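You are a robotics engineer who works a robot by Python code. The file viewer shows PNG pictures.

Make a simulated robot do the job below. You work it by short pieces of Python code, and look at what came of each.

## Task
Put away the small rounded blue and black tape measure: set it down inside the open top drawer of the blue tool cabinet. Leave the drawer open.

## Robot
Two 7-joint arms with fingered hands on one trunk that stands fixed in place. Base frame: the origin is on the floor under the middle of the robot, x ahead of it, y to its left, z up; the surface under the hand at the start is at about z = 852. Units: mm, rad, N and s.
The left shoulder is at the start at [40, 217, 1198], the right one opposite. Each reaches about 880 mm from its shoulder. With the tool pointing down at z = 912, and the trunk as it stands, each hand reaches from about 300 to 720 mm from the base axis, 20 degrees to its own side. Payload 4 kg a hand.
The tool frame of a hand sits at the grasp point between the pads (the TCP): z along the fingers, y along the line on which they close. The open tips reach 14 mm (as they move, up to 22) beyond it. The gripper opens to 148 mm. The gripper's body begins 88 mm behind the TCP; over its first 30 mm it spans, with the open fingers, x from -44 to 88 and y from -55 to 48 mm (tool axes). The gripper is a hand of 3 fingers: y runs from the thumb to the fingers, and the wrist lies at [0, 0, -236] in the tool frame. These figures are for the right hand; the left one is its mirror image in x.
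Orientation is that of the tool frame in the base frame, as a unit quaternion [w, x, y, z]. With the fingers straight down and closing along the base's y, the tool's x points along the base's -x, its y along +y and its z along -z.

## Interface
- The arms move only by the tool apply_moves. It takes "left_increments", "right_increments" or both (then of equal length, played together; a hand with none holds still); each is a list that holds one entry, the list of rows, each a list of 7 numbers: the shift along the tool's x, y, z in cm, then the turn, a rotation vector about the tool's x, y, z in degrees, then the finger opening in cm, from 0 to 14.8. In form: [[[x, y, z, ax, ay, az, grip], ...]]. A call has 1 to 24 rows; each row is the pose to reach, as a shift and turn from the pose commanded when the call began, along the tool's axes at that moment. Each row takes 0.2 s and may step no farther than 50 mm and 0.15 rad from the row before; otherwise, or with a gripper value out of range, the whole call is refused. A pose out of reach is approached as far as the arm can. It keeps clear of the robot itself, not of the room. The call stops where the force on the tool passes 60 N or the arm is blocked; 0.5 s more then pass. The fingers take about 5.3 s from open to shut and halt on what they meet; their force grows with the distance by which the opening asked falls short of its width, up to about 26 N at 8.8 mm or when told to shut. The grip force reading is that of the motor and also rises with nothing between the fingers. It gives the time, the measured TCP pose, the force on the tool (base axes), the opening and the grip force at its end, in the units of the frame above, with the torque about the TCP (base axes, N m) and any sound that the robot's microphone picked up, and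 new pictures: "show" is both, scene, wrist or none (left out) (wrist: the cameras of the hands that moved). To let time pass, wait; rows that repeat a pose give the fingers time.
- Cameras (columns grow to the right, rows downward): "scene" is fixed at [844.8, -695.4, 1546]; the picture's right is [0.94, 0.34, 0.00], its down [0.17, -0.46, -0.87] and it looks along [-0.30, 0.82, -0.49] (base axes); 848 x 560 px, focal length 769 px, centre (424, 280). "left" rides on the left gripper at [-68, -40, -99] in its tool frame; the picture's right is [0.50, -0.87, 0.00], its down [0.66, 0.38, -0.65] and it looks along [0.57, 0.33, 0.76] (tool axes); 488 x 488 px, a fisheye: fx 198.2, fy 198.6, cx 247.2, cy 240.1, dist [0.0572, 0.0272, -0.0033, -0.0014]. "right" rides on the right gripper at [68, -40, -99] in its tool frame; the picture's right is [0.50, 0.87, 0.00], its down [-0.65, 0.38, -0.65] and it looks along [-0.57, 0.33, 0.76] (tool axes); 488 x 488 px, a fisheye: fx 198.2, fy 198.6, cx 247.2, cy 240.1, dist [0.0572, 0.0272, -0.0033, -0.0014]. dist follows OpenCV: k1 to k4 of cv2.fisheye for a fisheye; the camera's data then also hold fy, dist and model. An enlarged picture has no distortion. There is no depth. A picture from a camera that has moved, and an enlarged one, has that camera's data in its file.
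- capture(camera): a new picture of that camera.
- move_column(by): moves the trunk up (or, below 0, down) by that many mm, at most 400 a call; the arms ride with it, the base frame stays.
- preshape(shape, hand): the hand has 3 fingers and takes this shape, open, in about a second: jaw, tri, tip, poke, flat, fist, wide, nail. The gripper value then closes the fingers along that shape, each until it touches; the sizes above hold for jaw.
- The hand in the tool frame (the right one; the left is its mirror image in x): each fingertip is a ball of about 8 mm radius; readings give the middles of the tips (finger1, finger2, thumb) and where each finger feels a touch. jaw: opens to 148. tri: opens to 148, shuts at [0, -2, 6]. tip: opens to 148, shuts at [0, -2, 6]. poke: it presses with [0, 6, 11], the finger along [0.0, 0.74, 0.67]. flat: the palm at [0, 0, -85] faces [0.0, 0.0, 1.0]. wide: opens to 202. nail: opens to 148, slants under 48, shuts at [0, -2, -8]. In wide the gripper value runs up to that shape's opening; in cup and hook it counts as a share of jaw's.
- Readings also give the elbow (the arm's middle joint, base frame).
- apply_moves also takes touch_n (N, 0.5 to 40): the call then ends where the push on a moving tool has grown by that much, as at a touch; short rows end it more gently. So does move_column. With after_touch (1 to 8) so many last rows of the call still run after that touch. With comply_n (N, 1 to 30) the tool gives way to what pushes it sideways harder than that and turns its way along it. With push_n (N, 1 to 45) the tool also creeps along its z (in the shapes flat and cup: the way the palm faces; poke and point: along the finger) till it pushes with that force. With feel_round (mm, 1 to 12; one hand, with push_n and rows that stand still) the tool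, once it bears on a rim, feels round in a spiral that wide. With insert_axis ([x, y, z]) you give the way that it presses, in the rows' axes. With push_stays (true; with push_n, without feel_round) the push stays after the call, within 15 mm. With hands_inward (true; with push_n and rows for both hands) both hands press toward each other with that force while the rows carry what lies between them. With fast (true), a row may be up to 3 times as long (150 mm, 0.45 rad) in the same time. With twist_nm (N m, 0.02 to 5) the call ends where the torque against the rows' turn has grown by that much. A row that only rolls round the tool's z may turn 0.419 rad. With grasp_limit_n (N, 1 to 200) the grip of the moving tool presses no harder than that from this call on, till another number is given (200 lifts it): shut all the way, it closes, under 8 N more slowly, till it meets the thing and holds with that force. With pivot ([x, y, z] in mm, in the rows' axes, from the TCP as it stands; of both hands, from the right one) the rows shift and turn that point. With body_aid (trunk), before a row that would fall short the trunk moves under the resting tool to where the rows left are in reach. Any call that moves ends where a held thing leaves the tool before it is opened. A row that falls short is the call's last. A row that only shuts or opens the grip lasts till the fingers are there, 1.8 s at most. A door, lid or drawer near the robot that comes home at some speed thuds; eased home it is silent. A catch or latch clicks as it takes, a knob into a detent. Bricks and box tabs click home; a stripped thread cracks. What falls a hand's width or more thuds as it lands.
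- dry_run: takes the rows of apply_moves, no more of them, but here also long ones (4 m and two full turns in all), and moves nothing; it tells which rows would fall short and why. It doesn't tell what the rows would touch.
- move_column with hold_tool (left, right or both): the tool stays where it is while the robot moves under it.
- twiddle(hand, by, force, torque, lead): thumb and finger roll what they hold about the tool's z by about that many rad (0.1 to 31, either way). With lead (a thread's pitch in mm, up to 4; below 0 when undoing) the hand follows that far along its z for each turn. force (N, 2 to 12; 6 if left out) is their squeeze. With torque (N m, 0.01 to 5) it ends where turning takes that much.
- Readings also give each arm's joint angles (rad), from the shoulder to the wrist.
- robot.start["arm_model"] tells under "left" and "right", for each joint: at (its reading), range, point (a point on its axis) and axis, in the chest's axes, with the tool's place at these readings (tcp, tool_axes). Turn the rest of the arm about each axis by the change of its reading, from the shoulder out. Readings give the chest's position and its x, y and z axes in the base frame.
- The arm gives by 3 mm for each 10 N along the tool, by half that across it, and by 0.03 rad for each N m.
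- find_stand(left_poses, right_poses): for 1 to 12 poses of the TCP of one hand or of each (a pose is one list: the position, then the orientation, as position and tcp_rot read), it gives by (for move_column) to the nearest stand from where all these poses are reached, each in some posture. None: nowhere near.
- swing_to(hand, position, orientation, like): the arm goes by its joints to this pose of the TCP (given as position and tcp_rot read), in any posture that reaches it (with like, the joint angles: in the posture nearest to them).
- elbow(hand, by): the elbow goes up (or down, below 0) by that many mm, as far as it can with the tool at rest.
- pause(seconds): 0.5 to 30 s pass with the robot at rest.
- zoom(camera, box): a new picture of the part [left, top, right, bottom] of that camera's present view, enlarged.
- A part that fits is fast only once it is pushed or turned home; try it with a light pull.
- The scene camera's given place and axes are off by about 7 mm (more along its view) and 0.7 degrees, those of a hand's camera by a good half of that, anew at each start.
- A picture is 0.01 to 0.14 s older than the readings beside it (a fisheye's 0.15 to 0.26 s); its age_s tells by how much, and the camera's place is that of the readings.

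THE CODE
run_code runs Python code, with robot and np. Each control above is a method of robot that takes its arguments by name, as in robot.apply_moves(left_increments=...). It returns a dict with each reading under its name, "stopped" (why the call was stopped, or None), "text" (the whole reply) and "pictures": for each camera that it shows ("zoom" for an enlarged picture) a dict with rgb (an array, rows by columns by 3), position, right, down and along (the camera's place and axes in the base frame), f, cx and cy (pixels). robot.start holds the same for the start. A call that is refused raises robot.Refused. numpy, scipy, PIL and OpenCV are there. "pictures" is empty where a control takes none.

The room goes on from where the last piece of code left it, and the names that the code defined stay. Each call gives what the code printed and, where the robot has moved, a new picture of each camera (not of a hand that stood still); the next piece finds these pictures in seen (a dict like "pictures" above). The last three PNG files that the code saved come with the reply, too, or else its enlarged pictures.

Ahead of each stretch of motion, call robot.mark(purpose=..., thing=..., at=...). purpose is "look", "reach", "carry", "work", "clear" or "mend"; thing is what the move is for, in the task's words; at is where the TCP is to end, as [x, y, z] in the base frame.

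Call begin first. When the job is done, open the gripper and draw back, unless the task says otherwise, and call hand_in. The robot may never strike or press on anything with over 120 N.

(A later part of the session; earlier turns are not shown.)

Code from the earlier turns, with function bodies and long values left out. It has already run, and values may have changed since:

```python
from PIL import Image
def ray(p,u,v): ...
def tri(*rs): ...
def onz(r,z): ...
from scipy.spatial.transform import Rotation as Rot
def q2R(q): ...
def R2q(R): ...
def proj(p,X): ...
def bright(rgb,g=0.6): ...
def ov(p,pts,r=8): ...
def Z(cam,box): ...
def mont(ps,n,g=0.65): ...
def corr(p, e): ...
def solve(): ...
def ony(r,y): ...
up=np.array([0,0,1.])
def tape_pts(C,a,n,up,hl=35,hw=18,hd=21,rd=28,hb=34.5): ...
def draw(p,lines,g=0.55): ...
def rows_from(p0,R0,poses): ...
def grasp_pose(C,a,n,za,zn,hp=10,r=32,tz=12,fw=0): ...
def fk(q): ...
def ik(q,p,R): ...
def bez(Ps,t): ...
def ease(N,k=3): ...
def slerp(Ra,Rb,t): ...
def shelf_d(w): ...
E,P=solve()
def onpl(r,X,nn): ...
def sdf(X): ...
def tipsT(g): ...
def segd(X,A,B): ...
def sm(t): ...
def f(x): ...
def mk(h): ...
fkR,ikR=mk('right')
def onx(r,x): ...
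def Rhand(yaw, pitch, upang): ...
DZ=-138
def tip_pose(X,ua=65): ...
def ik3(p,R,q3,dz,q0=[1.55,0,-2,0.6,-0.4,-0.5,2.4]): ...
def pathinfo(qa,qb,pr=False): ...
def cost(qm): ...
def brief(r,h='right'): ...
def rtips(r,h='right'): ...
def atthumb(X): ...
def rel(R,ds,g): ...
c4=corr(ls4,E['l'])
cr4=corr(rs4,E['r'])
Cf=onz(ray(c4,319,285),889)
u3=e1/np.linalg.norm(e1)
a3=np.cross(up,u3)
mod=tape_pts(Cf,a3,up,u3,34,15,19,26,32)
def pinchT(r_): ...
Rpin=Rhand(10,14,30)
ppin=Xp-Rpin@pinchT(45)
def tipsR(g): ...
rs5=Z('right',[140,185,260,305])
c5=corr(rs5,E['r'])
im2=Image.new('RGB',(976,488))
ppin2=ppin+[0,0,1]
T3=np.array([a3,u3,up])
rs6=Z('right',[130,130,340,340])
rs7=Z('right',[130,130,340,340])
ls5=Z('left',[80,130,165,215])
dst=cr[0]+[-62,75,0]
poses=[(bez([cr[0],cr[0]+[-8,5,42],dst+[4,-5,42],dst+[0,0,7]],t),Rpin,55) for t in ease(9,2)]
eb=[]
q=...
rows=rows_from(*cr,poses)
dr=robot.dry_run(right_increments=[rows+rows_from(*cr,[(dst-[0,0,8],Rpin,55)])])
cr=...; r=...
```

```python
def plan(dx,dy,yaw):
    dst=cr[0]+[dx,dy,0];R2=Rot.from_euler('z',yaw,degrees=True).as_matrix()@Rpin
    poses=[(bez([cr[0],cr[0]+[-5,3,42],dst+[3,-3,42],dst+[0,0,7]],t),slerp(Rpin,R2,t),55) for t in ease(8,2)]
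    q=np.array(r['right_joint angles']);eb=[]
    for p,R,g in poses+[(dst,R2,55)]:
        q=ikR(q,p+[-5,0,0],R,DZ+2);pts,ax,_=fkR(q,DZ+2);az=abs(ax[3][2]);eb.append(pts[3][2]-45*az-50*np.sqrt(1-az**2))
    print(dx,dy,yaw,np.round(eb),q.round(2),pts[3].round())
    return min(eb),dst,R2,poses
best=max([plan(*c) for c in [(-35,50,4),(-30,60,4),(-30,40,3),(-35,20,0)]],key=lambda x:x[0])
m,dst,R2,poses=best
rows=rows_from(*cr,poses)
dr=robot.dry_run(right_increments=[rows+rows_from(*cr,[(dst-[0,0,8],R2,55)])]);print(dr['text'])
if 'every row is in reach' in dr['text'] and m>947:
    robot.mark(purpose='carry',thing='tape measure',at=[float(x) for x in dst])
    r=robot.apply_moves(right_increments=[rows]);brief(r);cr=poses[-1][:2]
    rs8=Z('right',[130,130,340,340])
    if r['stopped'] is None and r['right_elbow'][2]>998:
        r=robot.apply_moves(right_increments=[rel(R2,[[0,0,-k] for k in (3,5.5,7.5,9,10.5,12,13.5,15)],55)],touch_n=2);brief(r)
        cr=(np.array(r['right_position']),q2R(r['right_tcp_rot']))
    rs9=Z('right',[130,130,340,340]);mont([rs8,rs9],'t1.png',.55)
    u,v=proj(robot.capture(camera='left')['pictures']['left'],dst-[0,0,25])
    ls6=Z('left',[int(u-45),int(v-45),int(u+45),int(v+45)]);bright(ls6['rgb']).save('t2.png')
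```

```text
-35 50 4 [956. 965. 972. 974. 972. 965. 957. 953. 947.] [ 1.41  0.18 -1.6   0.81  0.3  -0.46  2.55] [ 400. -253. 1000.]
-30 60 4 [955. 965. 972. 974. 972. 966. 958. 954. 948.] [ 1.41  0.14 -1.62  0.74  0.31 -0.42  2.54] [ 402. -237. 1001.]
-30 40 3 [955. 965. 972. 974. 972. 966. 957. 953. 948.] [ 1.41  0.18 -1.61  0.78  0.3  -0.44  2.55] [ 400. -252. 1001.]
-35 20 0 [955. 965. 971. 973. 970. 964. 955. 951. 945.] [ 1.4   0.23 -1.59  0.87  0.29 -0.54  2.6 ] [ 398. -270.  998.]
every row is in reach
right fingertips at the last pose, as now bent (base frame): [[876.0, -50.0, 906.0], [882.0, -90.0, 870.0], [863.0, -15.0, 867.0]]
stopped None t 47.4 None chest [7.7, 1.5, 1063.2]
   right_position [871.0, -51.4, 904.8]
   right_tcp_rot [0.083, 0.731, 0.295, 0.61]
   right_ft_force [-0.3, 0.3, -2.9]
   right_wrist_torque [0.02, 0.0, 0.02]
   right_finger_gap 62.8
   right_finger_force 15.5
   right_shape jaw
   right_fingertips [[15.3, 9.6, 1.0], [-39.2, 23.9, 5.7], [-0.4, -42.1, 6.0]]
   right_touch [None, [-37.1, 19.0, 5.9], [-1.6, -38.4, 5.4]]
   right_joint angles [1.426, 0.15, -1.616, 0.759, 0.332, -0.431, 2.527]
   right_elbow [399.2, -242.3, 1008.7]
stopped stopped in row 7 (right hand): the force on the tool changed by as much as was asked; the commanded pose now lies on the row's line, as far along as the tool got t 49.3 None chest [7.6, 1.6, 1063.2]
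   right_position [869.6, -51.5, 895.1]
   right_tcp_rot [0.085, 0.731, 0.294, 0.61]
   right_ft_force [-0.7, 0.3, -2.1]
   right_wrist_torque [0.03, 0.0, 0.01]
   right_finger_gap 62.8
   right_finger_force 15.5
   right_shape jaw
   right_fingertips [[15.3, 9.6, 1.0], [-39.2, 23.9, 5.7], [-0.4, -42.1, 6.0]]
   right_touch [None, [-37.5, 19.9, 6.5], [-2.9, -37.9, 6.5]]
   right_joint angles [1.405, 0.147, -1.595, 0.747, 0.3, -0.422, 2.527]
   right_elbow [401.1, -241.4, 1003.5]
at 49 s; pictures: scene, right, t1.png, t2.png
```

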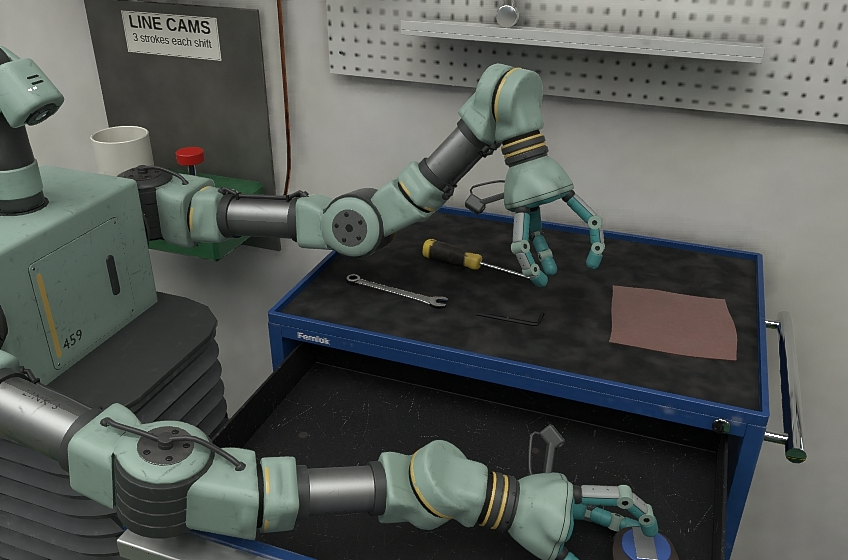

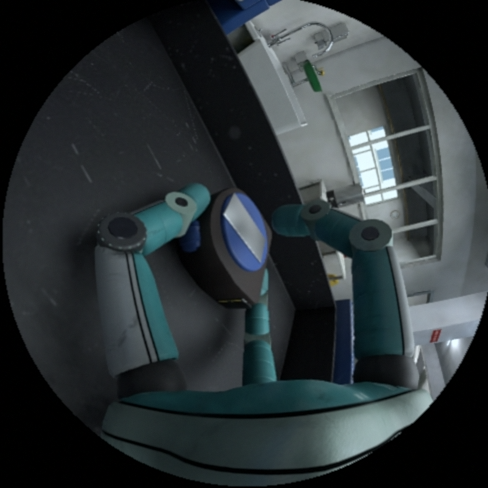

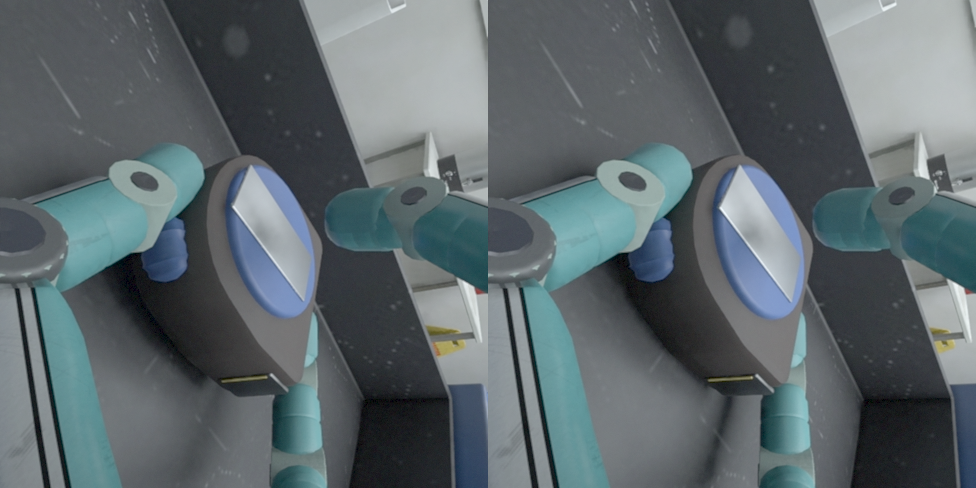

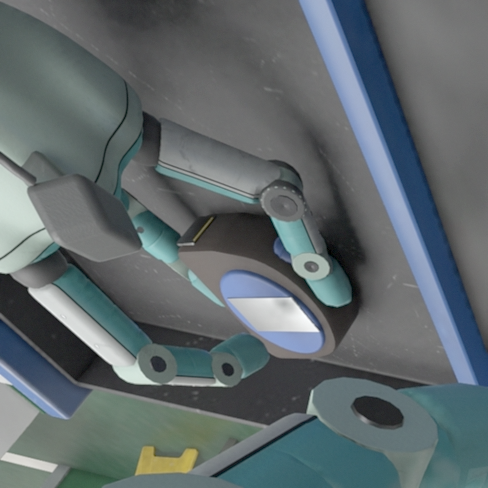

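```python
end=cr[0]+[-45,-15,190]
robot.mark(purpose='clear',thing='tape measure',at=[float(x) for x in end])
r=robot.apply_moves(right_increments=[[[0,0,0,0,0,0,9.6]]*2]);brief(r)
tp=np.array(r['right_fingertips'])
if r['stopped'] is None and np.linalg.norm(tp[1]-tp[2])>90 and not any(r.get('right_touch') or []):
    poses=[(bez([cr[0],cr[0]+[0,0,90],end],t),cr[1],96+30*t) for t in ease(9,3)]
    r=robot.apply_moves(right_increments=[rows_from(*cr,poses)]);brief(r)
Sn=robot.capture(camera='scene')['pictures']['scene']
s1n=Z('scene',[335,185,555,330]);s2n=Z('scene',[600,235,800,370])
ls7=Z('left',[70,90,190,210]);rs10=Z('right',[20,190,180,350]);mont([ls7,rs10],'t1.png',.55)
bright(s1n['rgb']).save('t2.png');bright(s2n['rgb']).save('t3.png')
```

```text
stopped None t 50.6 None chest [7.2, 1.6, 1063.2]
   right_position [869.1, -51.0, 895.6]
   right_tcp_rot [0.084, 0.73, 0.297, 0.61]
   right_ft_force [0.3, 0.4, -0.6]
   right_mean force [0.13, 0.33, -0.49]
   right_wrist_torque [-0.01, -0.03, -0.01]
   right_finger_gap 96.2
   right_finger_force 0.1
   right_shape jaw
   right_fingertips [[47.9, 27.2, 6.0], [-49.6, 28.7, 6.3], [0.9, -55.8, 5.9]]
   right_joint angles [1.405, 0.147, -1.593, 0.749, 0.298, -0.424, 2.529]
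   right_elbow [400.5, -239.9, 1000.7]
stopped None t 53.6 None chest [5.5, -0.9, 1061.5]
   right_position [825.0, -64.7, 1084.7]
   right_tcp_rot [0.085, 0.73, 0.294, 0.611]
   right_ft_force [0.3, -0.6, 0.5]
   right_wrist_torque [0.02, 0.0, 0.01]
   right_finger_gap 126.0
   right_finger_force 0.1
   right_shape jaw
   right_fingertips [[61.0, 35.1, 5.6], [-60.9, 34.8, 6.1], [0.8, -70.5, 5.7]]
   right_joint angles [1.772, 0.335, -1.677, 1.176, 0.843, -0.749, 2.416]
   right_elbow [389.5, -307.9, 1132.5]
at 54 s; pictures: scene, right, t1.png, t2.png, t3.png
```

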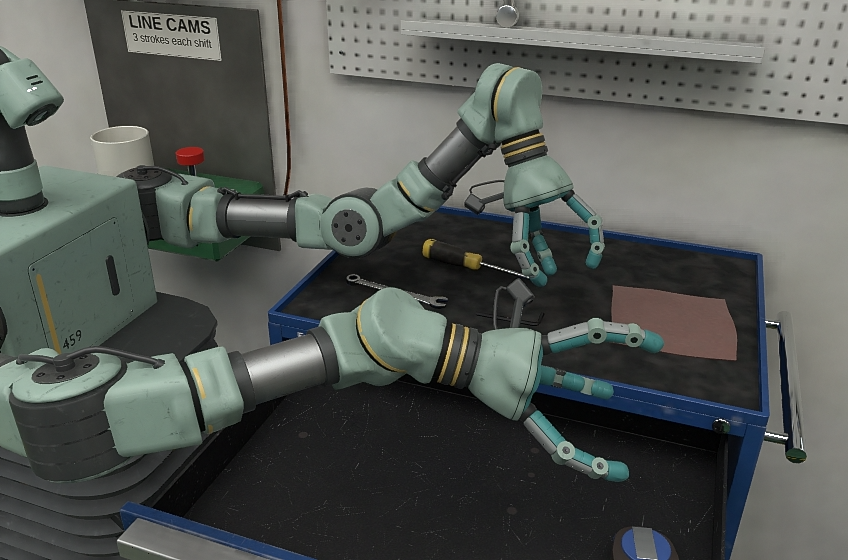

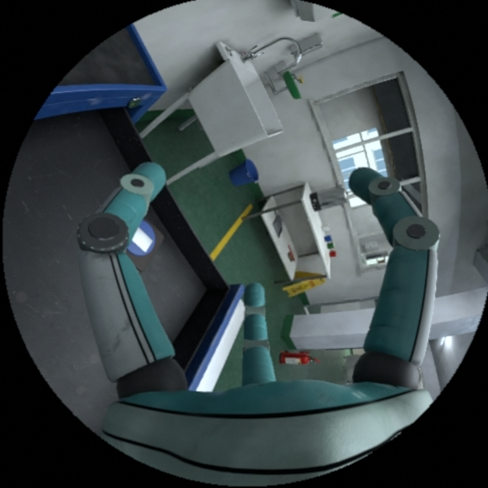

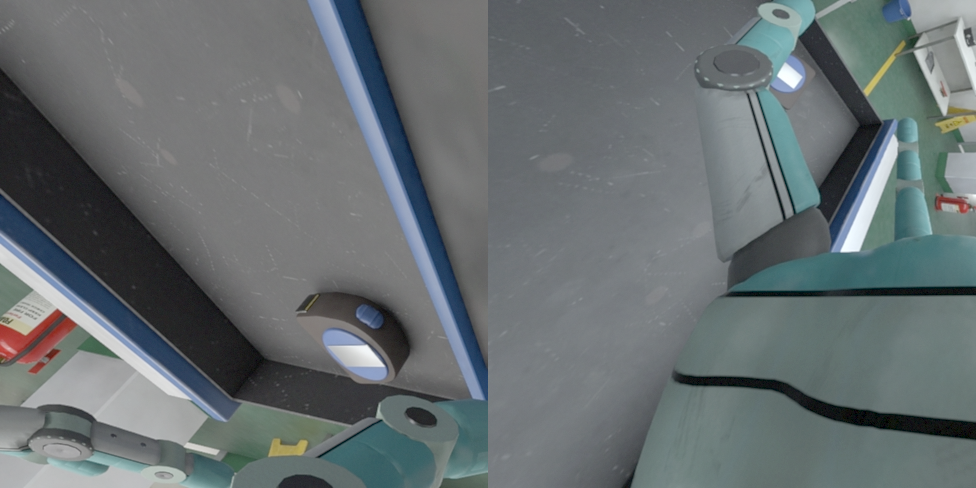

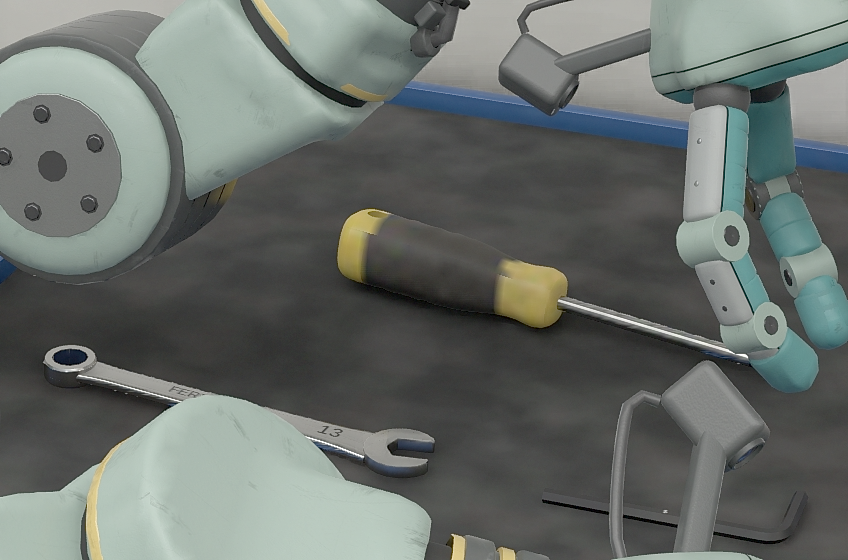

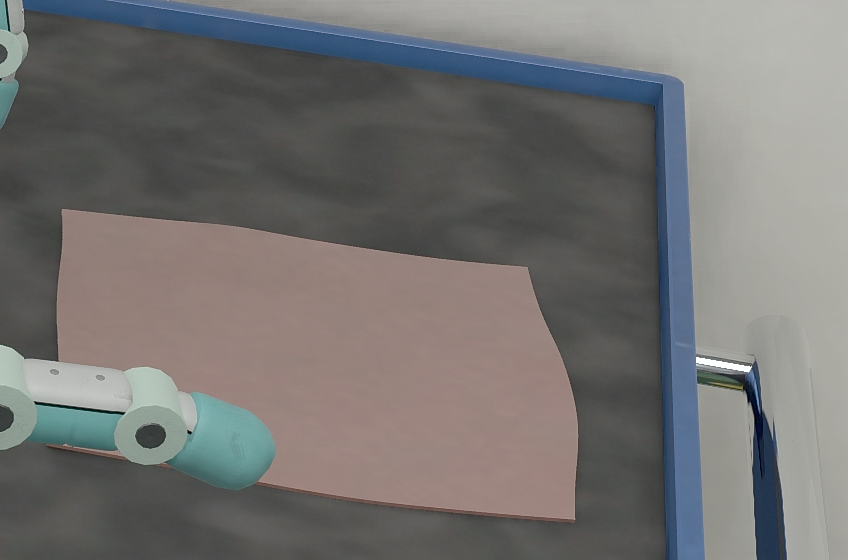

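Request:
hand_in()

```text
Handed in.
```

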